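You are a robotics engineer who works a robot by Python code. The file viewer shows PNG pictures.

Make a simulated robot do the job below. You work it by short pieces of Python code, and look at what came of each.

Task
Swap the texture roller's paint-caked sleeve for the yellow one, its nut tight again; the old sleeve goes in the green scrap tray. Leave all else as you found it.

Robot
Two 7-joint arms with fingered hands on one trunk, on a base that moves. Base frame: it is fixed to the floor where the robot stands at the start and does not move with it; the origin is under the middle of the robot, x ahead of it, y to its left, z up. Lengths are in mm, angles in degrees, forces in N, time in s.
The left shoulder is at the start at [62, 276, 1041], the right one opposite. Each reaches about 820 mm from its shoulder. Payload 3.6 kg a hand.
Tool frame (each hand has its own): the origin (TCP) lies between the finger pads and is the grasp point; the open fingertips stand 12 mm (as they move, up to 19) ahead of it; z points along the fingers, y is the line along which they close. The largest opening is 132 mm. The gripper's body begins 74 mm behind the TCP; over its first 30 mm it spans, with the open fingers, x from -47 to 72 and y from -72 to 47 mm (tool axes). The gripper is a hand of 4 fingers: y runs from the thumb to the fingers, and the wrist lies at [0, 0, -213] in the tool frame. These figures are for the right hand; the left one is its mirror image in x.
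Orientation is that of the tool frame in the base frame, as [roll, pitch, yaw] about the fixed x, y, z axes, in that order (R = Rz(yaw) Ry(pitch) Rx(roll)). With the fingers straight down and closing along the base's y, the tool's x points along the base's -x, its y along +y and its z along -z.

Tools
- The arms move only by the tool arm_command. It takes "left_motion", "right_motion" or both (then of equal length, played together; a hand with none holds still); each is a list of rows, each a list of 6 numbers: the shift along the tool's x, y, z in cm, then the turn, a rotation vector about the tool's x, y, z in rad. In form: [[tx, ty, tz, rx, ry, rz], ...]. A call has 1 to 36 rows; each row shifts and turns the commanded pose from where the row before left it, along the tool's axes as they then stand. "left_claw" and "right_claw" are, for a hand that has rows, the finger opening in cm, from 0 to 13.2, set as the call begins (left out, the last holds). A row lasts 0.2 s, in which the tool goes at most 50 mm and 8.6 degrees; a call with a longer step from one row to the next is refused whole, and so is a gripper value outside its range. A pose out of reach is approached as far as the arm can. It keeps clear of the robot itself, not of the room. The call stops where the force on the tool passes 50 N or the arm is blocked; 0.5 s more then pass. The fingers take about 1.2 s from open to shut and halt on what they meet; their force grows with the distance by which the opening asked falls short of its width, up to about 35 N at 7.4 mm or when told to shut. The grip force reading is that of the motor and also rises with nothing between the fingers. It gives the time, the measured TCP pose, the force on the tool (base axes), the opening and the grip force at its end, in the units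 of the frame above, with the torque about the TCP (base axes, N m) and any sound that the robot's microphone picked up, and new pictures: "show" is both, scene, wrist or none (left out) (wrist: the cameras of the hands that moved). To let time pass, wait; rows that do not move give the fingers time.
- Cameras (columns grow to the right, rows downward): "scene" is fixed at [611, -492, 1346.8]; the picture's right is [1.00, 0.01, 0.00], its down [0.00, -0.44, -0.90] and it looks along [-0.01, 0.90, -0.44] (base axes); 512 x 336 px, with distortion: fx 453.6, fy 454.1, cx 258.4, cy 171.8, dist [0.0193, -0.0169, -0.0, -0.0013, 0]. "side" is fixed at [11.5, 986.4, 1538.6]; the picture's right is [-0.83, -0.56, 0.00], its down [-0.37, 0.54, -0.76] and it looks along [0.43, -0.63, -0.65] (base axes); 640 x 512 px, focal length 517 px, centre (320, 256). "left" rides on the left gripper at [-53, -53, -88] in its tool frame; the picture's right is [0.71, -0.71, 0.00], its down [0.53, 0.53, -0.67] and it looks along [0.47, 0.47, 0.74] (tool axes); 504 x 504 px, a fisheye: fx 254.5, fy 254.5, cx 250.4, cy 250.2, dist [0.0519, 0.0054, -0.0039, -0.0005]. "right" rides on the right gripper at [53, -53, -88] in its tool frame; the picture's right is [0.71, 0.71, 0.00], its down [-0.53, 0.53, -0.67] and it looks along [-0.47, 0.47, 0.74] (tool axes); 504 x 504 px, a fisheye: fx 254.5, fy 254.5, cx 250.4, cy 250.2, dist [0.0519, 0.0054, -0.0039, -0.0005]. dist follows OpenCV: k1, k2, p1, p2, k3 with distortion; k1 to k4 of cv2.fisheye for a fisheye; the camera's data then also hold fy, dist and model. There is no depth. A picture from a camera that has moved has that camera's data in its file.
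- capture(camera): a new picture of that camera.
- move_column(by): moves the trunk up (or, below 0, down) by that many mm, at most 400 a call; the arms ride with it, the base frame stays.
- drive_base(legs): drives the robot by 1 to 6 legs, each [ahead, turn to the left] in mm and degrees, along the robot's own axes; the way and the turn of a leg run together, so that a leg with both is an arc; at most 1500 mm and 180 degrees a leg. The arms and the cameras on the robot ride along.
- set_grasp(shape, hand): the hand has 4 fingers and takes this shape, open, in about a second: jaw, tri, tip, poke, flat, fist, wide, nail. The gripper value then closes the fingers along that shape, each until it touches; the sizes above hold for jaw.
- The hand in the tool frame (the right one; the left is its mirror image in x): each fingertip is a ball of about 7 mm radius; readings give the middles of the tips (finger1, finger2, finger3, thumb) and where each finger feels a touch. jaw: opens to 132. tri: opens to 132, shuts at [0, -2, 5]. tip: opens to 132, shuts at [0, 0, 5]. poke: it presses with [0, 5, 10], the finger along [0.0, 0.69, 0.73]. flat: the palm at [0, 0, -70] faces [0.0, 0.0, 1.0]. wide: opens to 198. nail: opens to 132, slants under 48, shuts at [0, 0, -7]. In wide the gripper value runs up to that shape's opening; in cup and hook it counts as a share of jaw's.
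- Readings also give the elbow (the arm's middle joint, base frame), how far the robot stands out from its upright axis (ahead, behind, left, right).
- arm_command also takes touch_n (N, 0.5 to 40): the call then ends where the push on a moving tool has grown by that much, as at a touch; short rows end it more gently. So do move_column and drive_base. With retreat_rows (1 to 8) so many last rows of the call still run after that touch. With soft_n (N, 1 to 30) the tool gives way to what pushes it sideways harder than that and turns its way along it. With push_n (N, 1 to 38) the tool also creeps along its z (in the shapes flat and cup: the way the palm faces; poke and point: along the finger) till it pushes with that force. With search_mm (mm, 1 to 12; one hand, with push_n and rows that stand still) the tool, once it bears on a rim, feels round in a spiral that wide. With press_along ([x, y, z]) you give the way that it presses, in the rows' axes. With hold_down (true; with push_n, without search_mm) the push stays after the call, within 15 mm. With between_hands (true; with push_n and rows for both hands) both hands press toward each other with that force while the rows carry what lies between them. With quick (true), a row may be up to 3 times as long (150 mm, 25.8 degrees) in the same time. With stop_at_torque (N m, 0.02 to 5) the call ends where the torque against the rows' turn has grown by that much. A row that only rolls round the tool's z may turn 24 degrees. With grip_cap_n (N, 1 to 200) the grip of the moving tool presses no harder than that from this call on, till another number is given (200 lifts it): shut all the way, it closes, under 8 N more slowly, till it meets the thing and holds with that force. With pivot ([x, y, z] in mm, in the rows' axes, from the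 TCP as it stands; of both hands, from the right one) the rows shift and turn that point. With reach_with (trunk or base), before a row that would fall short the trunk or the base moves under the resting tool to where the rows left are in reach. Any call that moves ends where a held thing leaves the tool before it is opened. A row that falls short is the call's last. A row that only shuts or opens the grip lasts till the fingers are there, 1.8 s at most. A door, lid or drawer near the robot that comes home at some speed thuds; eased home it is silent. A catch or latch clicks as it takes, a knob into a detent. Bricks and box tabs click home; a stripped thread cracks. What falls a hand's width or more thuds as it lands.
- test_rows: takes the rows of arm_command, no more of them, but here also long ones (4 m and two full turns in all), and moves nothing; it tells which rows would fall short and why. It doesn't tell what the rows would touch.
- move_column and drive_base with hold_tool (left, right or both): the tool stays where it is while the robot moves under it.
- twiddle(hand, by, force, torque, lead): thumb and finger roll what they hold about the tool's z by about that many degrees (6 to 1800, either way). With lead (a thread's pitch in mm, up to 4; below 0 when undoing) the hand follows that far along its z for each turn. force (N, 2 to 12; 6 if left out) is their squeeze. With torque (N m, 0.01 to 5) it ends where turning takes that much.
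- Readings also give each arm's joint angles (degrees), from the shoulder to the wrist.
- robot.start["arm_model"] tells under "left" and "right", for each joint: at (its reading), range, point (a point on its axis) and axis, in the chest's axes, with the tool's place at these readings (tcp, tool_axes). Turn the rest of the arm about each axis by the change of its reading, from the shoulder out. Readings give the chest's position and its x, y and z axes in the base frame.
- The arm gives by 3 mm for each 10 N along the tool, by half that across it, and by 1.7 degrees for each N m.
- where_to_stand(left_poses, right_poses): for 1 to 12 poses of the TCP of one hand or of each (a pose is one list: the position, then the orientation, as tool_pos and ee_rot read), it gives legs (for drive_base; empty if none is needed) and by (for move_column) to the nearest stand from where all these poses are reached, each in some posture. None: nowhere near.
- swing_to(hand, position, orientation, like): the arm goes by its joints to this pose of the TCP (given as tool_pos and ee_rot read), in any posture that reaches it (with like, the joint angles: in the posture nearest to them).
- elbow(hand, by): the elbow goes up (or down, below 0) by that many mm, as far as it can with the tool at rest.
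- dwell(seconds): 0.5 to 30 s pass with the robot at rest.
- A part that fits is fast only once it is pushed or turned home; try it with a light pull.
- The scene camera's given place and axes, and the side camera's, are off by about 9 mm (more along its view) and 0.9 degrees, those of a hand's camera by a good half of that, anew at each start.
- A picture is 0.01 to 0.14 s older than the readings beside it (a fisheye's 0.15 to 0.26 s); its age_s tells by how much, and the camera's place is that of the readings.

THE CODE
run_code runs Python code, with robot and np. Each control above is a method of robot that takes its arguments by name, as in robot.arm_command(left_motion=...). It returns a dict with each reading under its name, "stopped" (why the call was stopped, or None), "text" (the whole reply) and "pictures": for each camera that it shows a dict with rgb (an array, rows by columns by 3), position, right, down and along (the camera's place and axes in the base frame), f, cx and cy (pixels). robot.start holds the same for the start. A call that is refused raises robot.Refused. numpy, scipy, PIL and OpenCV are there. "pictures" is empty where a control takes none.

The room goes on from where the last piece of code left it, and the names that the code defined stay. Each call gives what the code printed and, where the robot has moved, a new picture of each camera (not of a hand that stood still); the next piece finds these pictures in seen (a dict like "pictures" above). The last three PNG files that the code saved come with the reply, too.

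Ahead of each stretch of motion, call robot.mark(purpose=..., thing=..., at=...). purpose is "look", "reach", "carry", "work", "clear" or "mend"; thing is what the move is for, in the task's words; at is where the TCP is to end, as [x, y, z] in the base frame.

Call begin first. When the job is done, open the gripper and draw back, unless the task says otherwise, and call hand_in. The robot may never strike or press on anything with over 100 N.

Request:
begin()

```text
The code runs in /workdir/runs/start0.
time_s: 0.0
left_tool_pos: [349.2, 335.4, 1062.9]
left_ee_rot: [180.0, 0.0, -180.0]
left_force: [0.0, 0.5, -0.1]
left_moment: [0.04, -0.01, 0.01]
left_grip_width: 131.9
left_finger_force: 0.0
left_shape: jaw
left_fingertips: [[-72.8, 0.5, 4.8], [0.2, 72.8, 4.4], [73.1, 0.3, 5.1], [-0.3, -72.8, 5.5]]
left_joint angles: [93.8, 87.0, -44.7, 114.2, -57.8, 115.2, -30.5]
left_elbow: [198.6, 542.3, 1142.4]
right_tool_pos: [415.1, -61.1, 1040.9]
right_ee_rot: [-180.0, -0.1, -180.0]
right_force: [0.1, 0.7, -0.1]
right_moment: [0.01, -0.02, 0.02]
right_grip_width: 131.8
right_finger_force: 0.1
right_shape: jaw
right_fingertips: [[71.2, -0.1, 4.8], [0.6, 71.5, 4.2], [-72.3, 0.5, 4.7], [0.0, -72.2, 5.2]]
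right_joint angles: [104.3, 34.2, -49.7, 90.9, 104.6, -115.2, -5.3]
right_elbow: [361.8, -315.6, 1127.8]
trunk travel left (down, up): [-300.0, 376.0]
robot x, y, heading: [-0.6, -1.8, -0.1]
stands out: [495.0, 250.0, 608.0, 383.0]
chest position: [20.7, -0.5, 1023.2]
chest axes: [[0.9954, 0.0, -0.0963], [0.0, 1.0, 0.0], [0.0963, 0.0, 0.9954]]
at 0 s; pictures: scene, right, left, side
```

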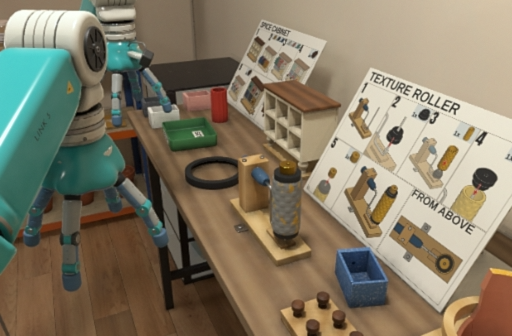

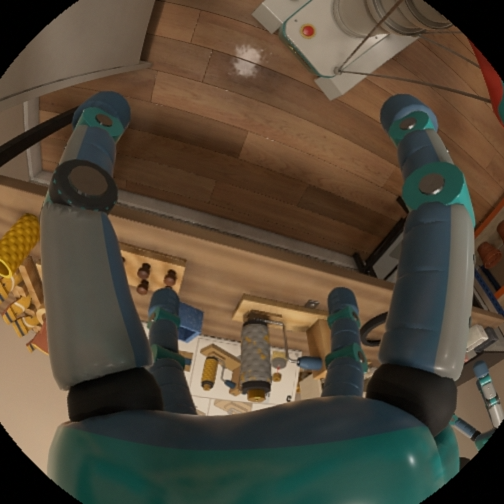

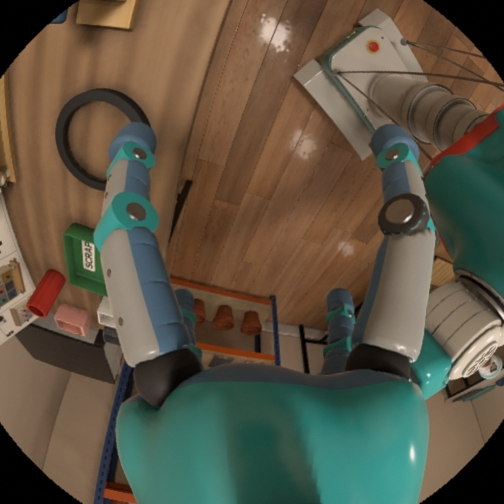

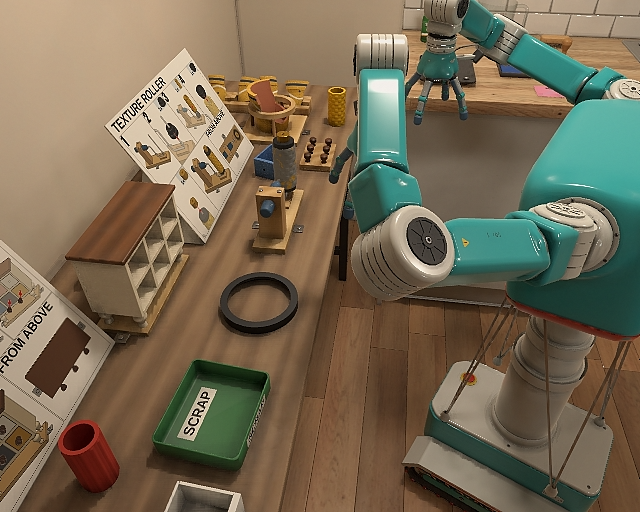

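```python
from PIL import Image
import cv2
S=robot.start
print(S.keys())
for k,p in S['pictures'].items():
    print(k,{a:(b if a!='rgb' else b.shape) for a,b in p.items()})
def crop(p,box,s,name):
    im=Image.fromarray(p['rgb'] if isinstance(p,dict) else p).crop(box)
    im=im.resize((int(im.width*s),int(im.height*s)),Image.BICUBIC); im.save(name)
P=S['pictures']
crop(P['scene'],(300,60,512,320),4.5,'a.png')
crop(P['scene'],(200,130,400,336),5,'b.png')
crop(P['side'],(190,60,370,270),5,'c.png')
print(S['arm_model'])
```

```text
dict_keys(['stopped', 'text', 'time_s', 'left_tool_pos', 'left_ee_rot', 'left_force', 'left_moment', 'left_grip_width', 'left_finger_force', 'left_shape', 'left_fingertips', 'left_joint angles', 'left_elbow', 'right_tool_pos', 'right_ee_rot', 'right_force', 'right_moment', 'right_grip_width', 'right_finger_force', 'right_shape', 'right_fingertips', 'right_joint angles', 'right_elbow', 'trunk travel left (down, up)', 'robot x, y, heading', 'stands out', 'chest position', 'chest axes', 'pictures', 'arm_model'])
scene {'position': array([ 611. , -492. , 1346.8]), 'right': array([1.    , 0.0082, 0.    ]), 'down': array([ 0.0036, -0.4401, -0.8979]), 'along': array([-0.0074,  0.8979, -0.4401]), 'f': 453.6, 'cx': 258.4, 'cy': 171.8, 'fy': 454.1, 'dist': array([ 0.0193, -0.0169, -0.    , -0.0013,  0.    ]), 'model': 'radial', 'age_s': 0.048, 'rgb': (336, 512, 3)}
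right {'position': array([ 360.6, -114.6, 1127.7]), 'right': array([-0.7075,  0.7067, -0.0012]), 'down': array([0.5255, 0.5274, 0.6676]), 'along': array([ 0.4724,  0.4719, -0.7444]), 'f': 254.5, 'cx': 250.4, 'cy': 250.2, 'fy': 254.5, 'dist': array([ 0.0519,  0.0054, -0.0039, -0.0005]), 'model': 'fisheye', 'age_s': 0.183, 'rgb': (504, 504, 3)}
left {'position': array([ 402.4,  281.3, 1149.4]), 'right': array([-0.7083, -0.7059,  0.0008]), 'down': array([-0.5243,  0.5269,  0.669 ]), 'along': array([-0.4727,  0.4734, -0.7433]), 'f': 254.5, 'cx': 250.4, 'cy': 250.2, 'fy': 254.5, 'dist': array([ 0.0519,  0.0054, -0.0039, -0.0005]), 'model': 'fisheye', 'age_s': 0.233, 'rgb': (504, 504, 3)}
side {'position': array([  11.5,  986.4, 1538.6]), 'right': array([-0.827 , -0.5622,  0.    ]), 'down': array([-0.3658,  0.5382, -0.7593]), 'along': array([ 0.4268, -0.628 , -0.6507]), 'f': 517.3, 'cx': 320.0, 'cy': 256.0, 'age_s': 0.094, 'rgb': (512, 640, 3)}
{'left': {'at': [93.84, 86.95, -44.74, 114.17, -57.83, 115.23, -30.54], 'range': [[-66.0, 170.0], [-23.0, 147.0], [-147.0, 147.0], [2.0, 144.0], [-164.0, 164.0], [-115.0, 115.0], [-172.0, 172.0]], 'point': [[18.9, 214.5, 1.4], [39.0, 276.2, 22.0], [71.2, 359.5, 50.0], [164.3, 540.5, 134.4], [219.2, 486.9, 193.3], [300.6, 334.2, 285.0], [305.9, 334.2, 230.2]], 'axis': [[0.0003, -0.9553, -0.2956], [-0.0679, -0.2949, 0.9531], [-0.3448, -0.8895, -0.2998], [0.7128, -0.0403, -0.7002], [-0.416, 0.7795, -0.4684], [0.8575, 0.5077, 0.0833], [-0.0965, -0.0003, 0.9953]], 'slides': [False, False, False, False, False, False, False], 'tcp': [321.2, 334.3, 73.1], 'tool_axes': [[-0.9953, 0.0006, -0.0965], [0.0005, 1.0, 0.0004], [0.0965, 0.0003, -0.9953]]}, 'right': {'at': [104.29, 34.22, -49.66, 90.87, 104.62, -115.2, -5.33], 'range': [[-66.0, 170.0], [-23.0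, 147.0], [-147.0, 147.0], [2.0, 144.0], [-164.0, 164.0], [-115.0, 115.0], [-172.0, 172.0]], 'point': [[18.9, -214.6, 1.4], [38.4, -275.2, 25.4], [125.1, -294.9, 54.7], [329.0, -314.6, 135.7], [359.9, -237.3, 184.8], [368.2, -60.9, 269.4], [373.5, -60.9, 214.6]], 'axis': [[-0.0003, -0.9554, 0.2955], [0.2476, -0.2863, -0.9256], [0.9263, -0.2101, 0.3128], [-0.3726, -0.3868, 0.8435], [0.0421, 0.901, 0.4318], [0.9911, -0.0924, 0.0962], [0.0966, -0.0002, -0.9953]], 'slides': [False, False, False, False, False, False, False], 'tcp': [388.7, -60.9, 57.5], 'tool_axes': [[-0.9953, -0.0005, -0.0966], [-0.0005, 1.0, -0.0002], [0.0966, -0.0002, -0.9953]]}}
at 0 s; pictures: a.png, b.png, c.png
```

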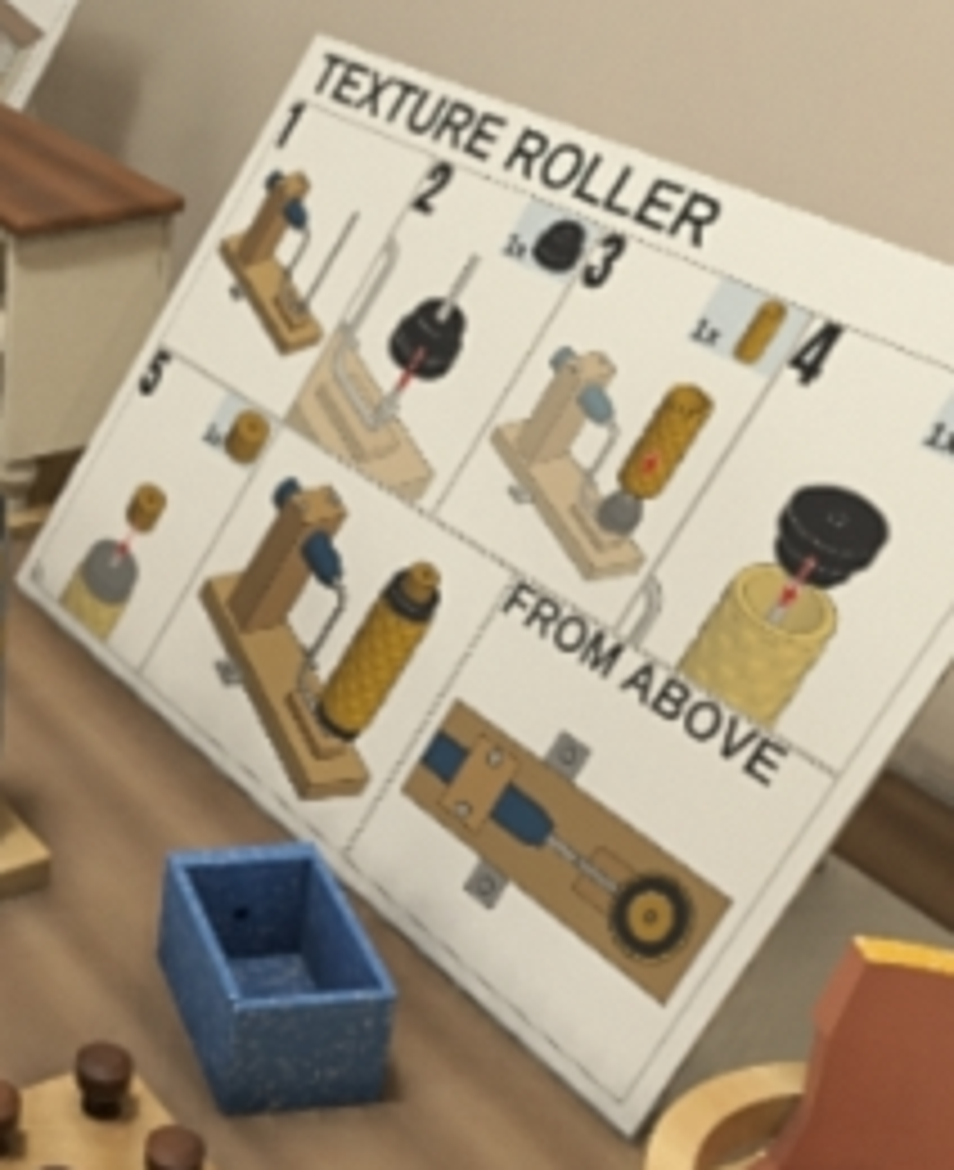

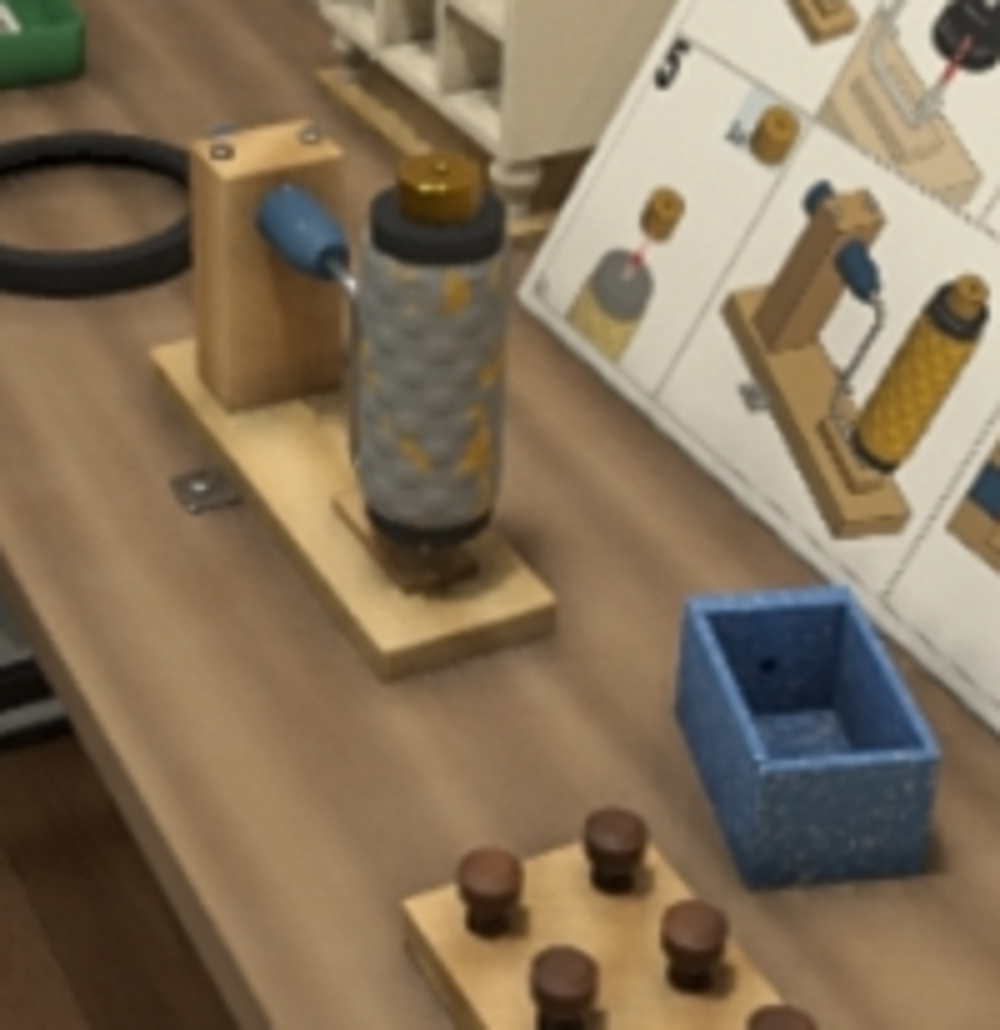

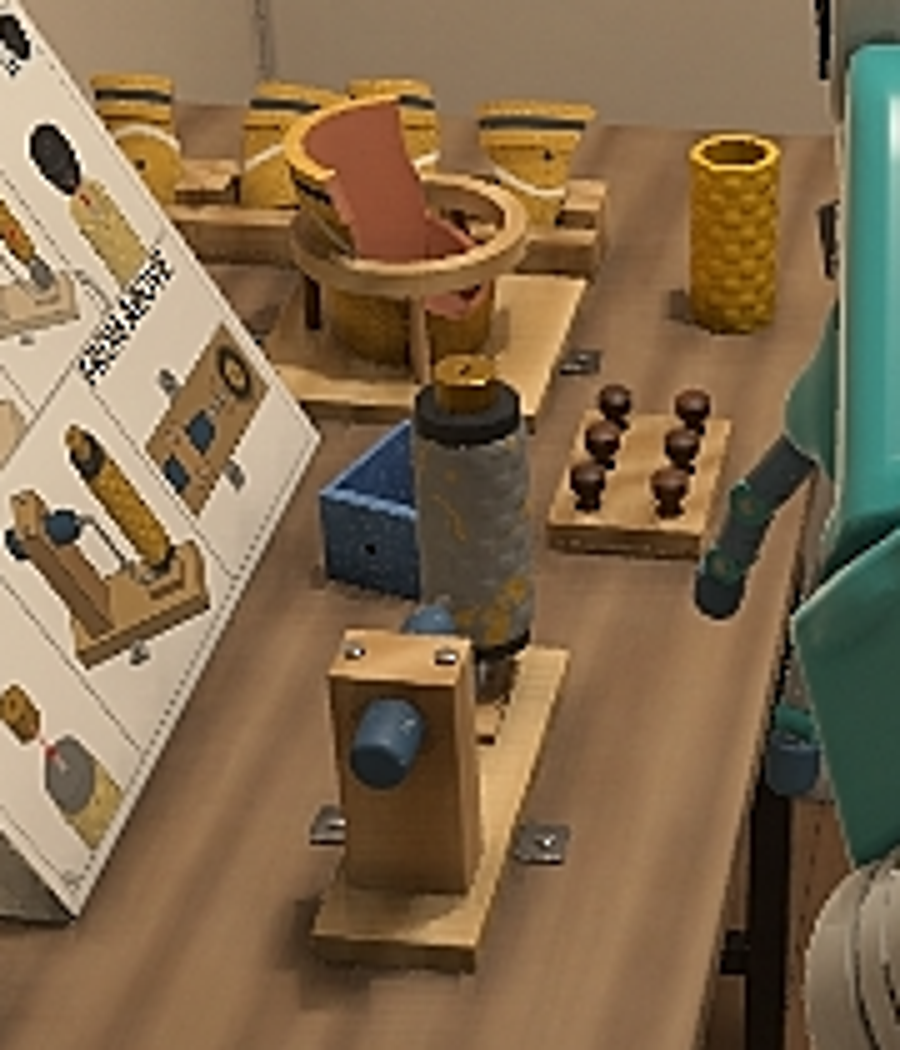

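```python
from scipy.spatial.transform import Rotation as Rot
from scipy.optimize import least_squares
def camR(p): return np.array([p['right'],p['down'],p['along']])
def K_(p): return np.array([[p['f'],0,p['cx']],[0,p.get('fy',p['f']),p['cy']],[0,0,1.]])
def proj(p,X):
    X=np.atleast_2d(np.array(X,float)); c=(X-p['position'])@camR(p).T
    m=p.get('model')
    if m=='fisheye':
        r=np.hypot(c[:,0],c[:,1]); th=np.arctan2(r,c[:,2]); k=p['dist']
        td=th*(1+k[0]*th**2+k[1]*th**4+k[2]*th**6+k[3]*th**8)
        s=td/np.maximum(r,1e-9)
        return np.c_[p['f']*c[:,0]*s+p['cx'],p['fy']*c[:,1]*s+p['cy']]
    d=p.get('dist',np.zeros(5))
    return cv2.projectPoints(c,np.zeros(3),np.zeros(3),K_(p),np.array(d,float))[0].reshape(-1,2)
def ray(p,uv):
    m=p.get('model')
    if m=='fisheye':
        x=(uv[0]-p['cx'])/p['f']; y=(uv[1]-p['cy'])/p['fy']; td=np.hypot(x,y); th=td; k=p['dist']
        for i in range(20):
            f=th*(1+k[0]*th**2+k[1]*th**4+k[2]*th**6+k[3]*th**8)-td
            th-=f/(1+3*k[0]*th**2+5*k[1]*th**4+7*k[2]*th**6+9*k[3]*th**8)
        c=np.array([x/td*np.sin(th),y/td*np.sin(th),np.cos(th)])
    else:
        u=cv2.undistortPoints(np.array([[uv]],float),K_(p),np.array(p.get('dist',np.zeros(5)),float)).ravel()
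        c=np.array([u[0],u[1],1.]); c/=np.linalg.norm(c)
    d=c@camR(p); return d/np.linalg.norm(d)
def tri(*obs):
    A=np.zeros((3,3));b=np.zeros(3)
    for p,uv in obs:
        d=ray(p,uv);M=np.eye(3)-np.outer(d,d);A+=M;b+=M@p['position']
    X=np.linalg.solve(A,b)
    res=[round(float(np.linalg.norm(np.cross(X-p['position'],ray(p,uv)))),1) for p,uv in obs]
    return X.round(1),res
def onz(p,uv,z):
    d=ray(p,uv);return (p['position']+d*(z-p['position'][2])/d[2]).round(1)
from PIL import ImageDraw
def gcrop(p,box,s,name,step=10,pts=None,gamma=1.0):
    a=p['rgb']
    if gamma!=1: a=(255*(a/255.)**gamma).astype(np.uint8)
    im=Image.fromarray(a).crop(box)
    im=im.resize((int(im.width*s),int(im.height*s)),Image.BICUBIC)
    d=ImageDraw.Draw(im)
    for x in range((box[0]//step+1)*step,box[2],step):
        X=(x-box[0]+.5)*s; d.line([X,0,X,8],fill=(255,255,0)); d.text((X+2,8),str(x),fill=(255,255,0))
    for y in range((box[1]//step+1)*step,box[3],step):
        Y=(y-box[1]+.5)*s; d.line([0,Y,8,Y],fill=(255,255,0)); d.text((10,Y-5),str(y),fill=(255,255,0))
    if pts is not None:
        for u in pts:
            X=(u[0]-box[0]+.5)*s;Y=(u[1]-box[1]+.5)*s; d.ellipse([X-1.5,Y-1.5,X+1.5,Y+1.5],fill=(255,0,255))
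    if name: im.save(name)
    return im
gcrop(P['right'],(200,280,340,420),7,'a.png')
gcrop(P['right'],(0,190,200,360),5,'b.png')
gcrop(P['left'],(0,0,200,360),3,'c.png',step=20)
sc,sd=P['scene'],P['side']
f=lambda x,y,x0,y0,s:(x0+x/s-.5,y0+y/s-.5)
print('nut top',tri((sc,f(440,168,200,130,5)),(sd,f(465,370,190,60,5))))
print('screw1',tri((sc,f(222,151,200,130,5)),(sd,f(447,657,190,60,5))))
print('screw2',tri((sc,f(311,135,200,130,5)),(sd,f(355,652,190,60,5))))
print('bracket',tri((sc,f(202,488,200,130,5)),(sd,f(545,843,190,60,5))))
print('corner',tri((sc,f(386,657,200,130,5)),(sd,f(569,651,190,60,5))))
print('corner2',tri((sc,f(151,349,200,130,5)),(sd,f(474,948,190,60,5))))
```

```text
nut top (array([ 649.8,  197.5, 1021.3]), [5.7, 5.7])
screw1 (array([570.3, 319.2, 971.5]), [6.6, 6.6])
screw2 (array([604.9, 335.2, 970.6]), [7.3, 7.3])
bracket (array([562.8, 268.5, 848.4]), [5.9, 5.9])
corner (array([633.6, 149.3, 857.1]), [4.7, 4.7])
corner2 (array([536.2, 355.6, 861.6]), [7.0, 7.0])
at 0 s; pictures: a.png, b.png, c.png
```

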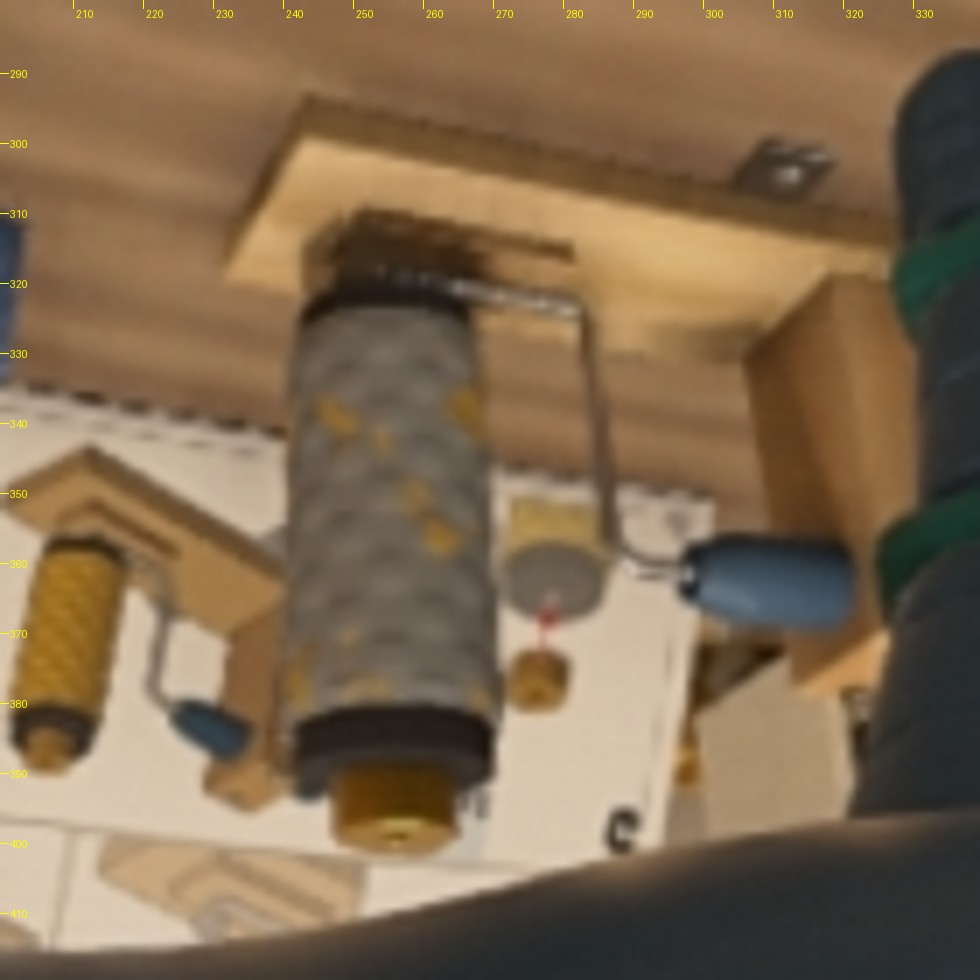

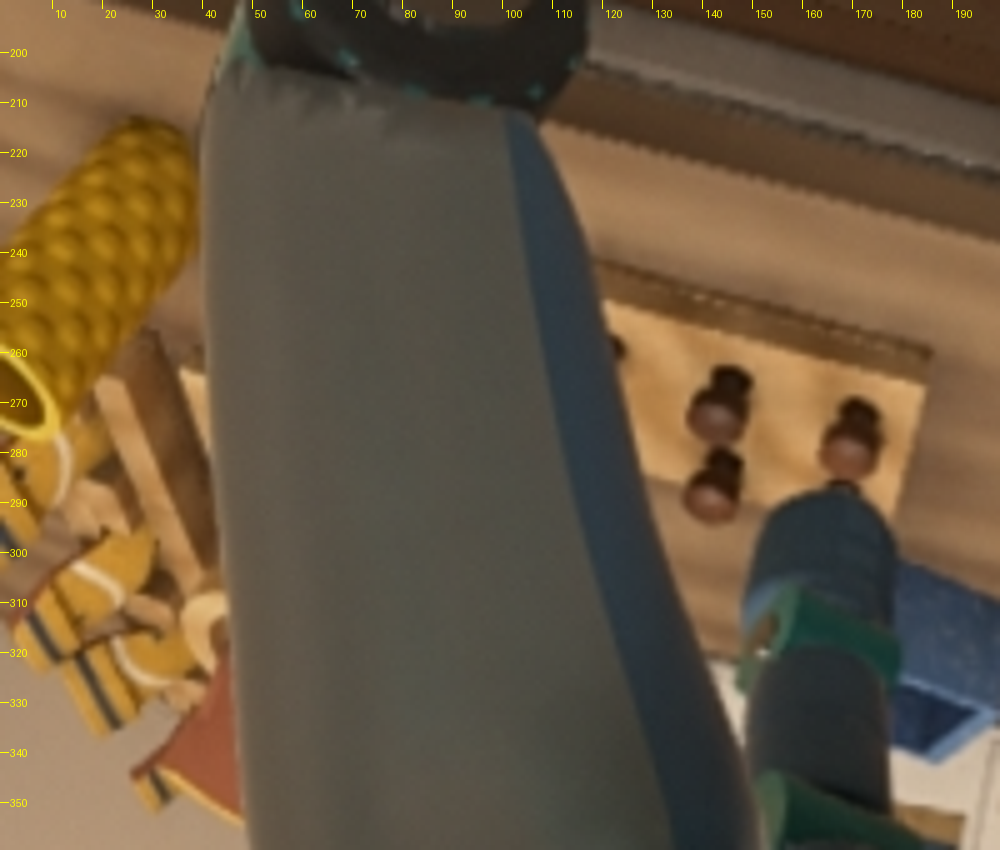

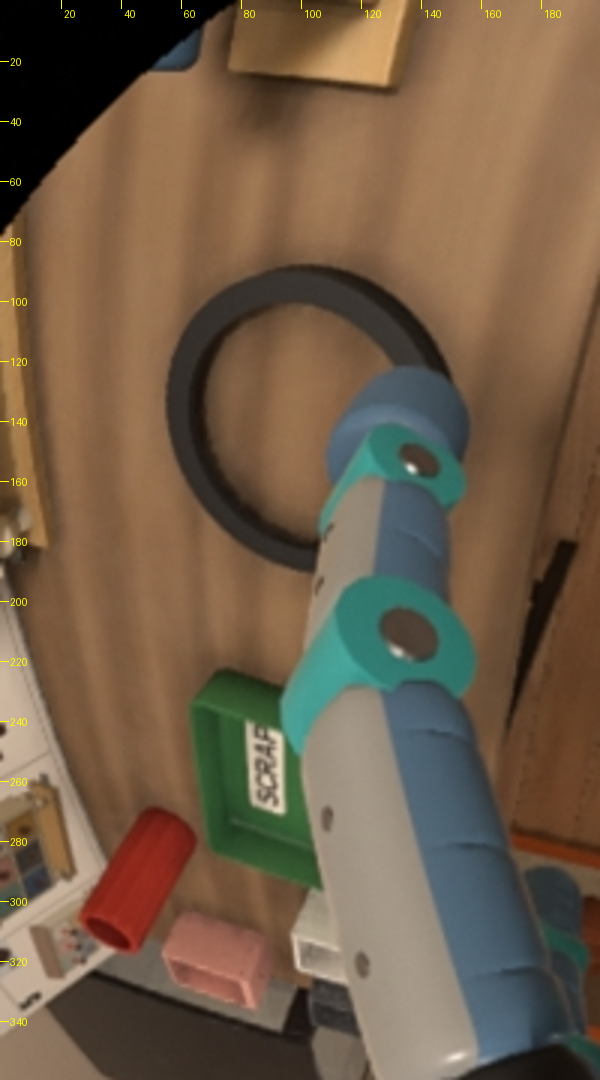

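```python
gcrop(sd,(140,260,330,480),5,'a.png')
gcrop(sc,(140,80,260,200),8,'b.png')
gcrop(sd,(240,75,360,260),6,'c.png')
```

```text
at 0 s; pictures: a.png, b.png, c.png
```

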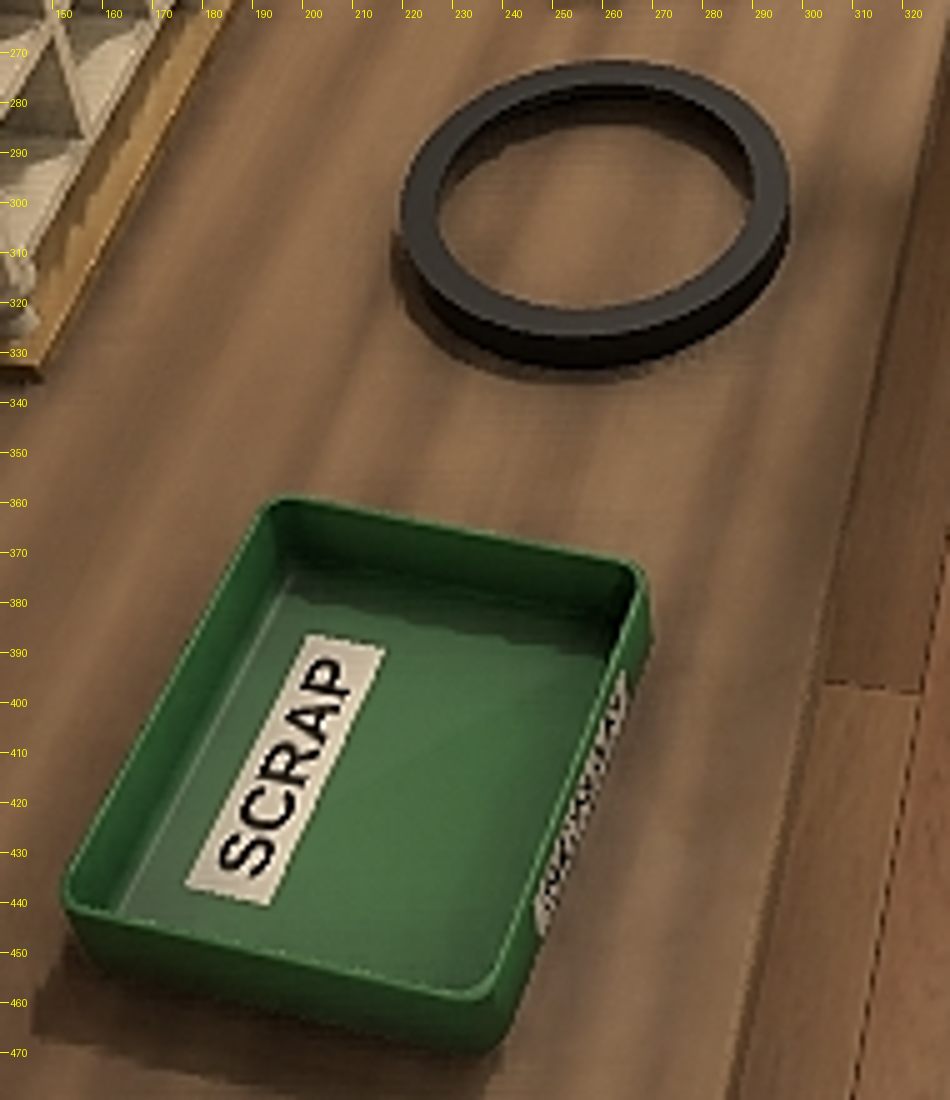

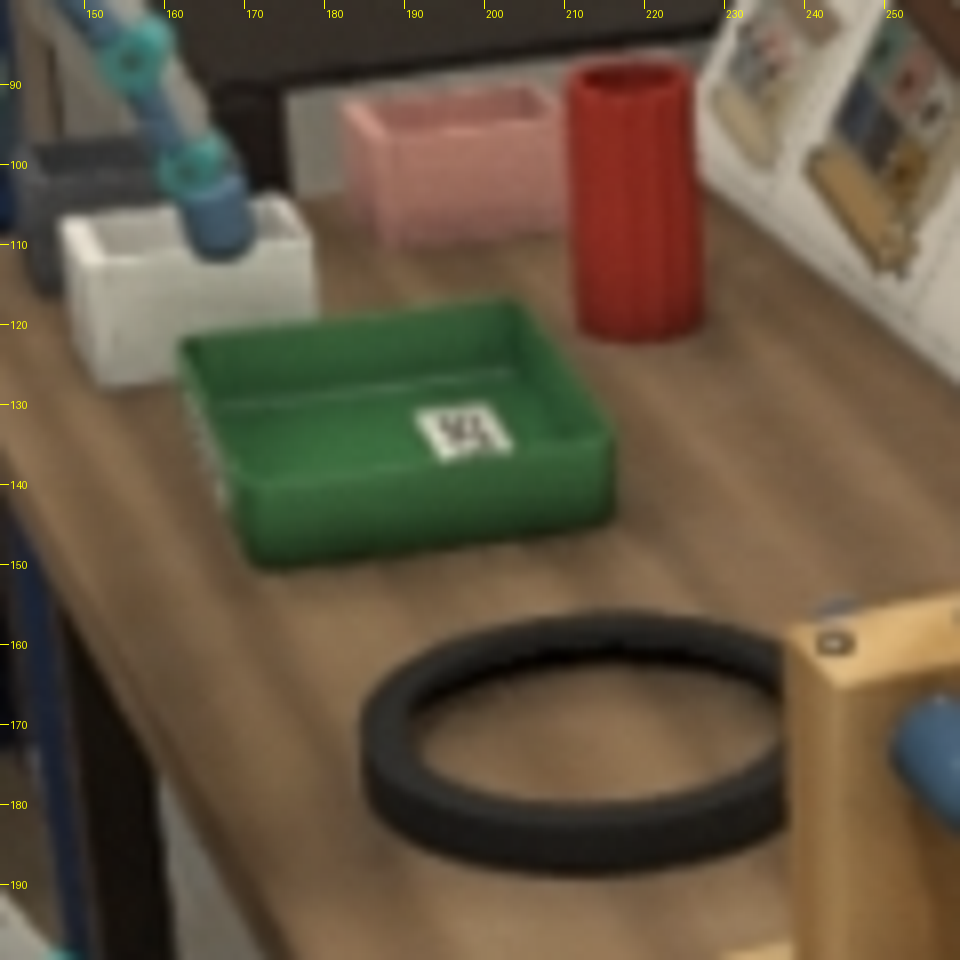

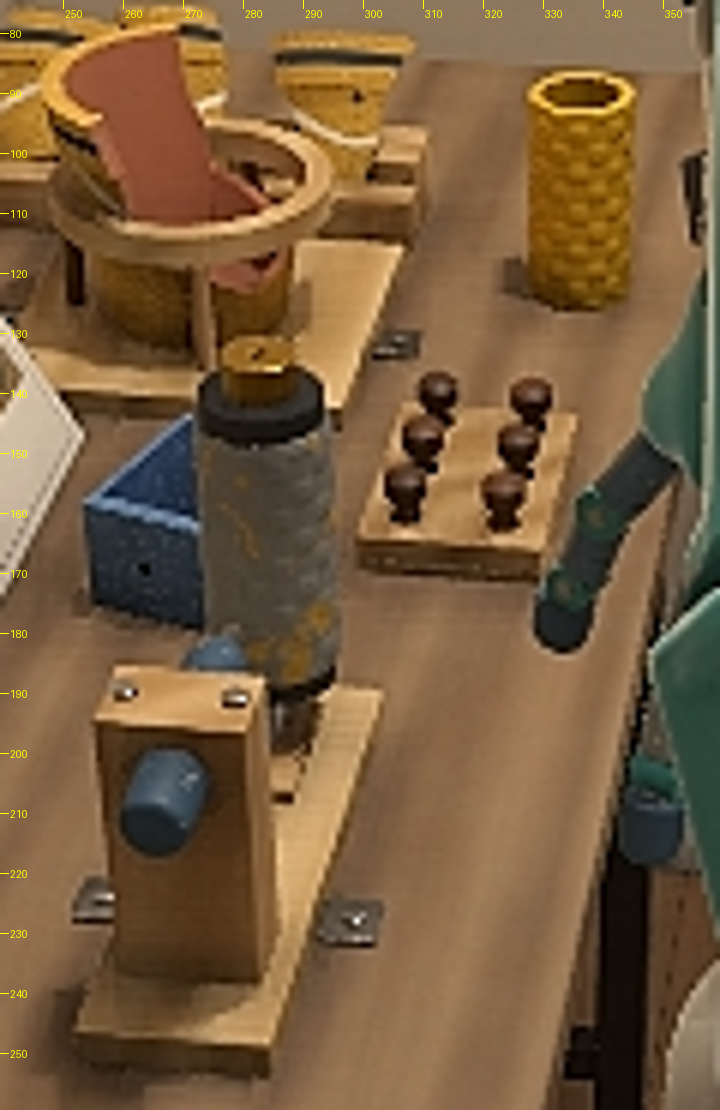

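```python
gcrop(sc,(220,145,320,270),9,'a.png')
gcrop(sc,(270,240,400,336),8,'b.png')
gcrop(P['left'],(40,0,180,110),7,'c.png')
```

```text
at 0 s; pictures: a.png, b.png, c.png
```

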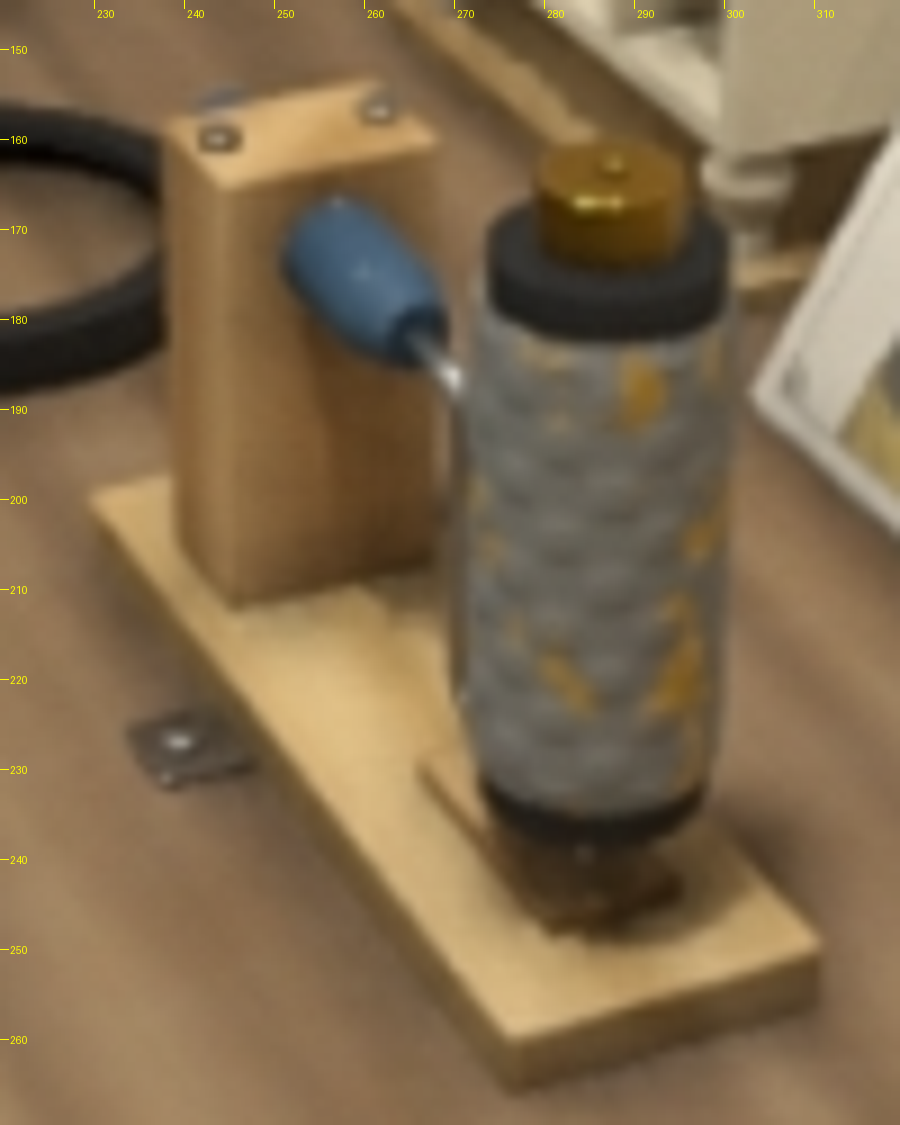

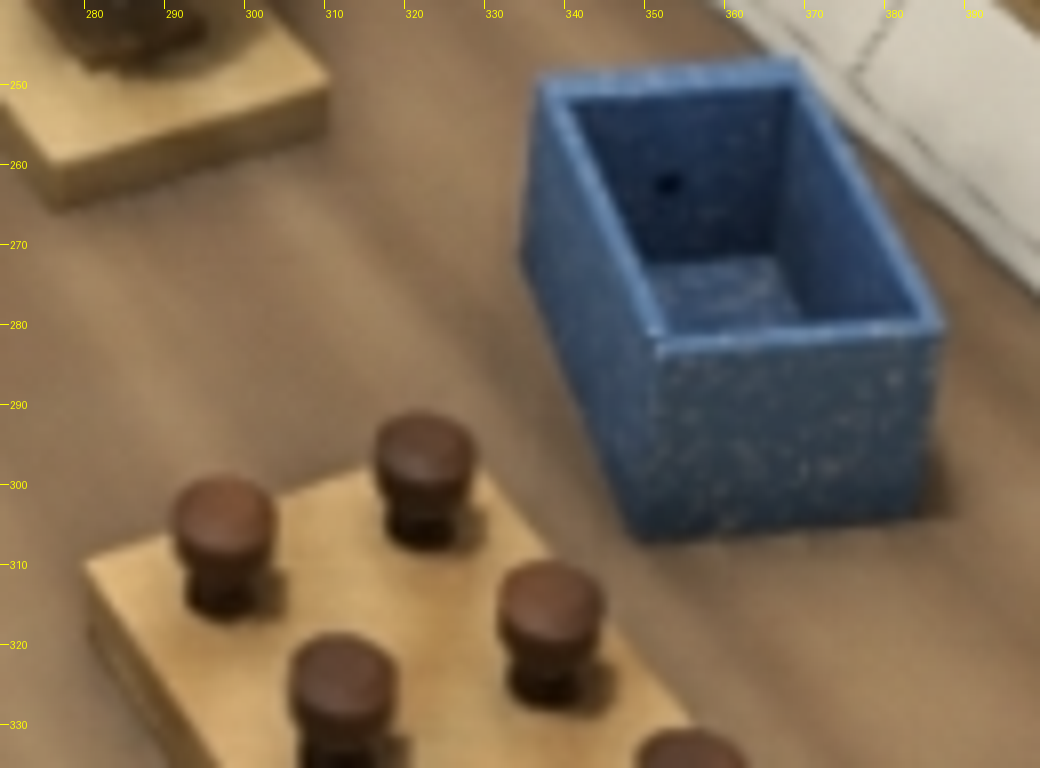

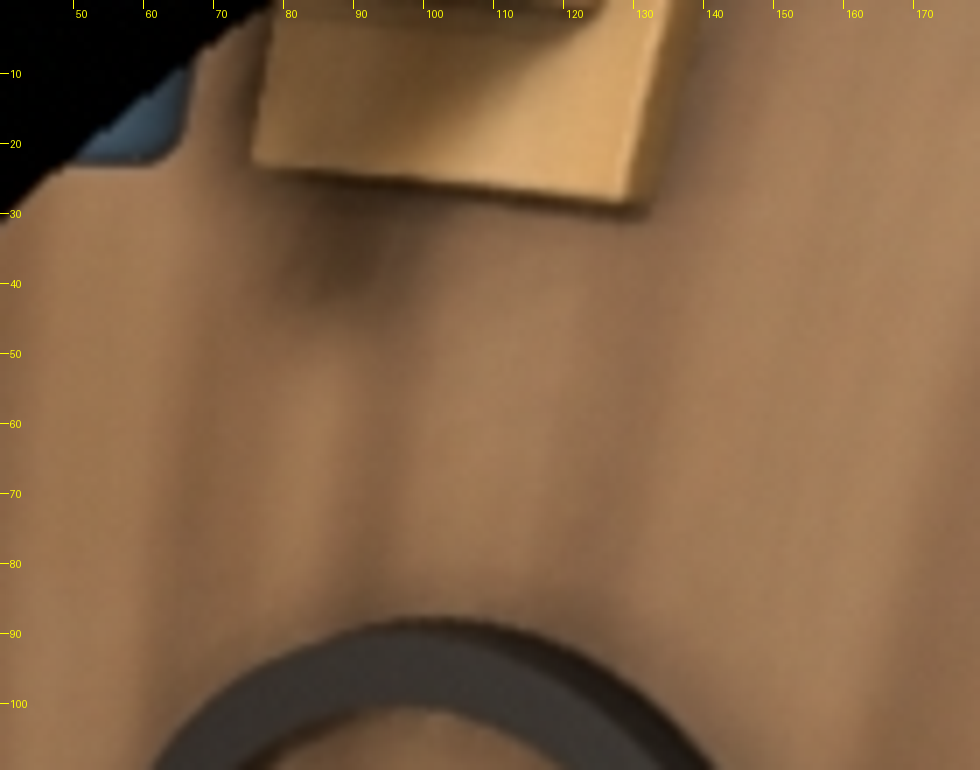

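```python
def Rm(rpy): return Rot.from_euler('xyz',rpy,degrees=True).as_matrix()
def corr(p,e):
    q=dict(p);R=camR(p)
    q['position']=p['position']+np.array(e[:3])@R
    R2=Rot.from_rotvec(np.radians(e[3:6])).as_matrix().T@R
    q['right'],q['down'],q['along']=R2
    return q
OBS=[] # (name,camname,pic,uv,sigma)
def ob(n,c,p,uv,s=0.7): OBS.append((n,c,p,np.array(uv,float),s))
def obs0(n,**k):
    for c,uv in k.items(): ob(n,c,P[c],uv)
obs0('nut',scene=(287.4,163.2),side=(282.4,133.4),right=(256,398.6))
obs0('br',scene=(239.4,227),side=(298.7,228.1),right=(312,304.3))
obs0('c1',scene=(276.3,260),side=(303.3,189.5),right=(243,298.8))
obs0('c2',scene=(229.3,199.6),side=(284.4,249.2),left=(128.8,28.3))
obs0('c3',side=(252.2,246.5),left=(75.6,22.7))
obs0('c4',scene=(310.7,249.2),right=(231.5,318.7))
obs0('c1b',scene=(276.4,265.8),right=(243.6,293.0))
obs0('s1',scene=(243.8,159.9),side=(278.7,190.8))
obs0('s2',scene=(261.6,156.6),side=(260.2,189.8))
obs0('kb',scene=(280.1,309.9),side=(329.6,166.3),right=(184.3,266.5))
obs0('k1',scene=(297.6,303.6),side=(323.4,155.2),right=(169.5,281.8))
obs0('k2',scene=(322.6,295.6),side=(307,154.2))
obs0('k3',scene=(312.4,323.8),side=(325.9,147.3),right=(143,274.6))
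obs0('k4',scene=(338.5,314.4),side=(310,146.3),right=(141.8,290.3))
obs0('red',scene=(218.1,89.3),side=(77.5,437.5),left=(36.5,310))
obs0('lab1',scene=(191.3,130.6),side=(193.3,440.6),left=(94.3,270.5))
obs0('lab2',scene=(200.3,129.6),side=(176.6,436.5),left=(83.5,268.5))
obs0('lab3',side=(200.8,386.1),left=(81.5,240))
obs0('bb',scene=(369.5,246.9),side=(253.3,158.2))
obs0('yel',side=(336.3,89.8),right=(-0.5,267))
FIX={}
def tips(r,h):
    R=Rm(r[h+'_ee_rot']);return np.array(r[h+'_fingertips'])@R.T+r[h+'_tool_pos']
print(tips(S,'right'),tips(S,'left'))
pts=np.r_[proj(sc,tips(S,'right')),proj(sc,tips(S,'left'))]
print(pts, proj(sd,np.r_[tips(S,'right'),tips(S,'left')]))
CAMS=['scene','side','right','left']
E={c:np.zeros(6) for c in CAMS}
def BA(verbose=True):
    global X
    names=sorted({o[0] for o in OBS if o[0] not in FIX})
    names=[n for n in names if sum(o[0]==n for o in OBS)>1]
    x0=np.r_[np.concatenate([E[c] for c in CAMS]),np.concatenate([tri(*[(corr(o[2],E[o[1]]),o[3]) for o in OBS if o[0]==n])[0] for n in names])]
    use=[o for o in OBS if o[0] in names or o[0] in FIX]
    def res(x):
        e={c:x[6*i:6*i+6] for i,c in enumerate(CAMS)}
        Xs=dict(FIX);Xs.update({n:x[24+3*i:27+3*i] for i,n in enumerate(names)})
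        r=[(proj(corr(p,e[c]),Xs[n])[0]-uv)/s for n,c,p,uv,s in use]
        for c in CAMS:
            k=1 if c in('scene','side') else .55
            r.append(e[c]/(k*np.array([5,5,8,.55,.55,.55])))
        return np.concatenate(r)
    s=least_squares(res,x0,loss='soft_l1',f_scale=2)
    for i,c in enumerate(CAMS): E[c]=s.x[6*i:6*i+6]
    X={n:s.x[24+3*i:27+3*i] for i,n in enumerate(names)}
    r=res(s.x)
    if verbose:
        for c in CAMS: print(c,E[c].round(2))
        for n in names: print(n,X[n].round(1),[(o[1][:2],round(float(np.linalg.norm(r[2*i:2*i+2])*o[4]),1)) for i,o in enumerate(use) if o[0]==n])
        for n in FIX: print(n,[(o[1][:2],(r[2*i:2*i+2]*o[4]).round(1)) for i,o in enumerate(use) if o[0]==n])
BA()
gcrop(corr(sc,E['scene']),(0,70,200,300),5,'a.png',pts=np.r_[proj(corr(sc,E['scene']),np.r_[tips(S,'right'),tips(S,'left')])])
gcrop(sd,(320,70,490,240),6,'b.png',pts=np.r_[proj(corr(sd,E['side']),np.r_[tips(S,'right'),tips(S,'left')])])
gcrop(P['right'],(0,0,504,504),2,'c.png',step=50,pts=proj(corr(P['right'],E['right']),tips(S,'right')))
```

```text
[[ 343.89173087  -61.2        1036.22427469]
 [ 414.49267053   10.4        1036.70105359]
 [ 487.39168684  -60.6        1036.07381992]
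 [ 415.09092429 -133.3        1035.70000792]] [[ 422.   335.9 1058.1]
 [ 349.   408.2 1058.5]
 [ 276.1  335.7 1057.8]
 [ 349.5  262.6 1057.4]]
[[ 29.48755024 248.52477405]
 [109.75513659 215.5777385 ]
 [154.40286739 248.67261398]
 [ 67.24337675 291.4756329 ]
 [163.41054284 116.59602366]
 [134.80230055 104.64365577]
 [ 87.1870449  116.46552025]
 [114.41423263 130.49743793]] [[464.20568665 116.44062395]
 [420.26272098 120.28580513]
 [404.96405584 100.93094084]
 [447.20030586  97.53853583]
 [335.13597656 177.85107673]
 [349.00441363 211.75014665]
 [411.13166099 205.21031186]
 [392.26618992 172.15026361]]
scene [-1.86  1.45 -3.24 -1.21 -0.5  -0.01]
side [1.06 3.13 1.46 0.2  0.36 0.11]
right [ 0.1   0.02  4.18 -0.    0.07 -0.02]
left [ 0.01  0.96 -6.2  -0.24 -0.18 -0.04]
bb [784.7 129.  882.8] [('sc', 0.0), ('si', 0.1)]
br [557.9 252.2 838.1] [('sc', 0.3), ('si', 0.1), ('ri', 0.4)]
c1 [628.1 134.6 849.6] [('sc', 0.2), ('si', 0.2), ('ri', 0.2)]
c1b [628.7 136.9 834.8] [('sc', 0.0), ('ri', 0.0)]
c2 [531.1 339.4 848.5] [('sc', 0.2), ('si', 0.3), ('le', 0.3)]
c3 [594.1 369.3 848.7] [('si', 0.5), ('le', 0.3)]
c4 [690.3 163.7 850.6] [('sc', 0.2), ('ri', 0.2)]
k1 [656.6   4.7 873.4] [('sc', 0.2), ('si', 0.1), ('ri', 0.2)]
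k2 [694.9  22.4 872.5] [('sc', 0.1), ('si', 0.2)]
k3 [674.5 -34.  873.3] [('sc', 0.0), ('si', 0.0), ('ri', 0.0)]
k4 [712.9 -16.3 873.1] [('sc', 0.2), ('si', 0.2), ('ri', 0.2)]
kb [631.7  12.  853. ] [('sc', 0.2), ('si', 0.2), ('ri', 0.3)]
lab1 [388.6 754.5 835.4] [('sc', 0.8), ('si', 0.4), ('le', 0.7)]
lab2 [412.2 764.3 837.5] [('sc', 0.5), ('si', 0.2), ('le', 0.3)]
lab3 [441.6 681.2 841.6] [('si', 0.2), ('le', 0.2)]
nut [ 645.3  183.1 1012.9] [('sc', 0.2), ('si', 0.2), ('ri', 0.1)]
red [461.9 865.3 930. ] [('sc', 0.2), ('si', 0.4), ('le', 0.6)]
s1 [566.6 303.4 960.4] [('sc', 0.1), ('si', 0.2)]
s2 [601.  320.2 959.5] [('sc', 0.0), ('si', 0.0)]
yel [ 772.5 -235.9  937.2] [('si', 0.3), ('ri', 0.1)]
at 0 s; pictures: a.png, b.png, c.png
```

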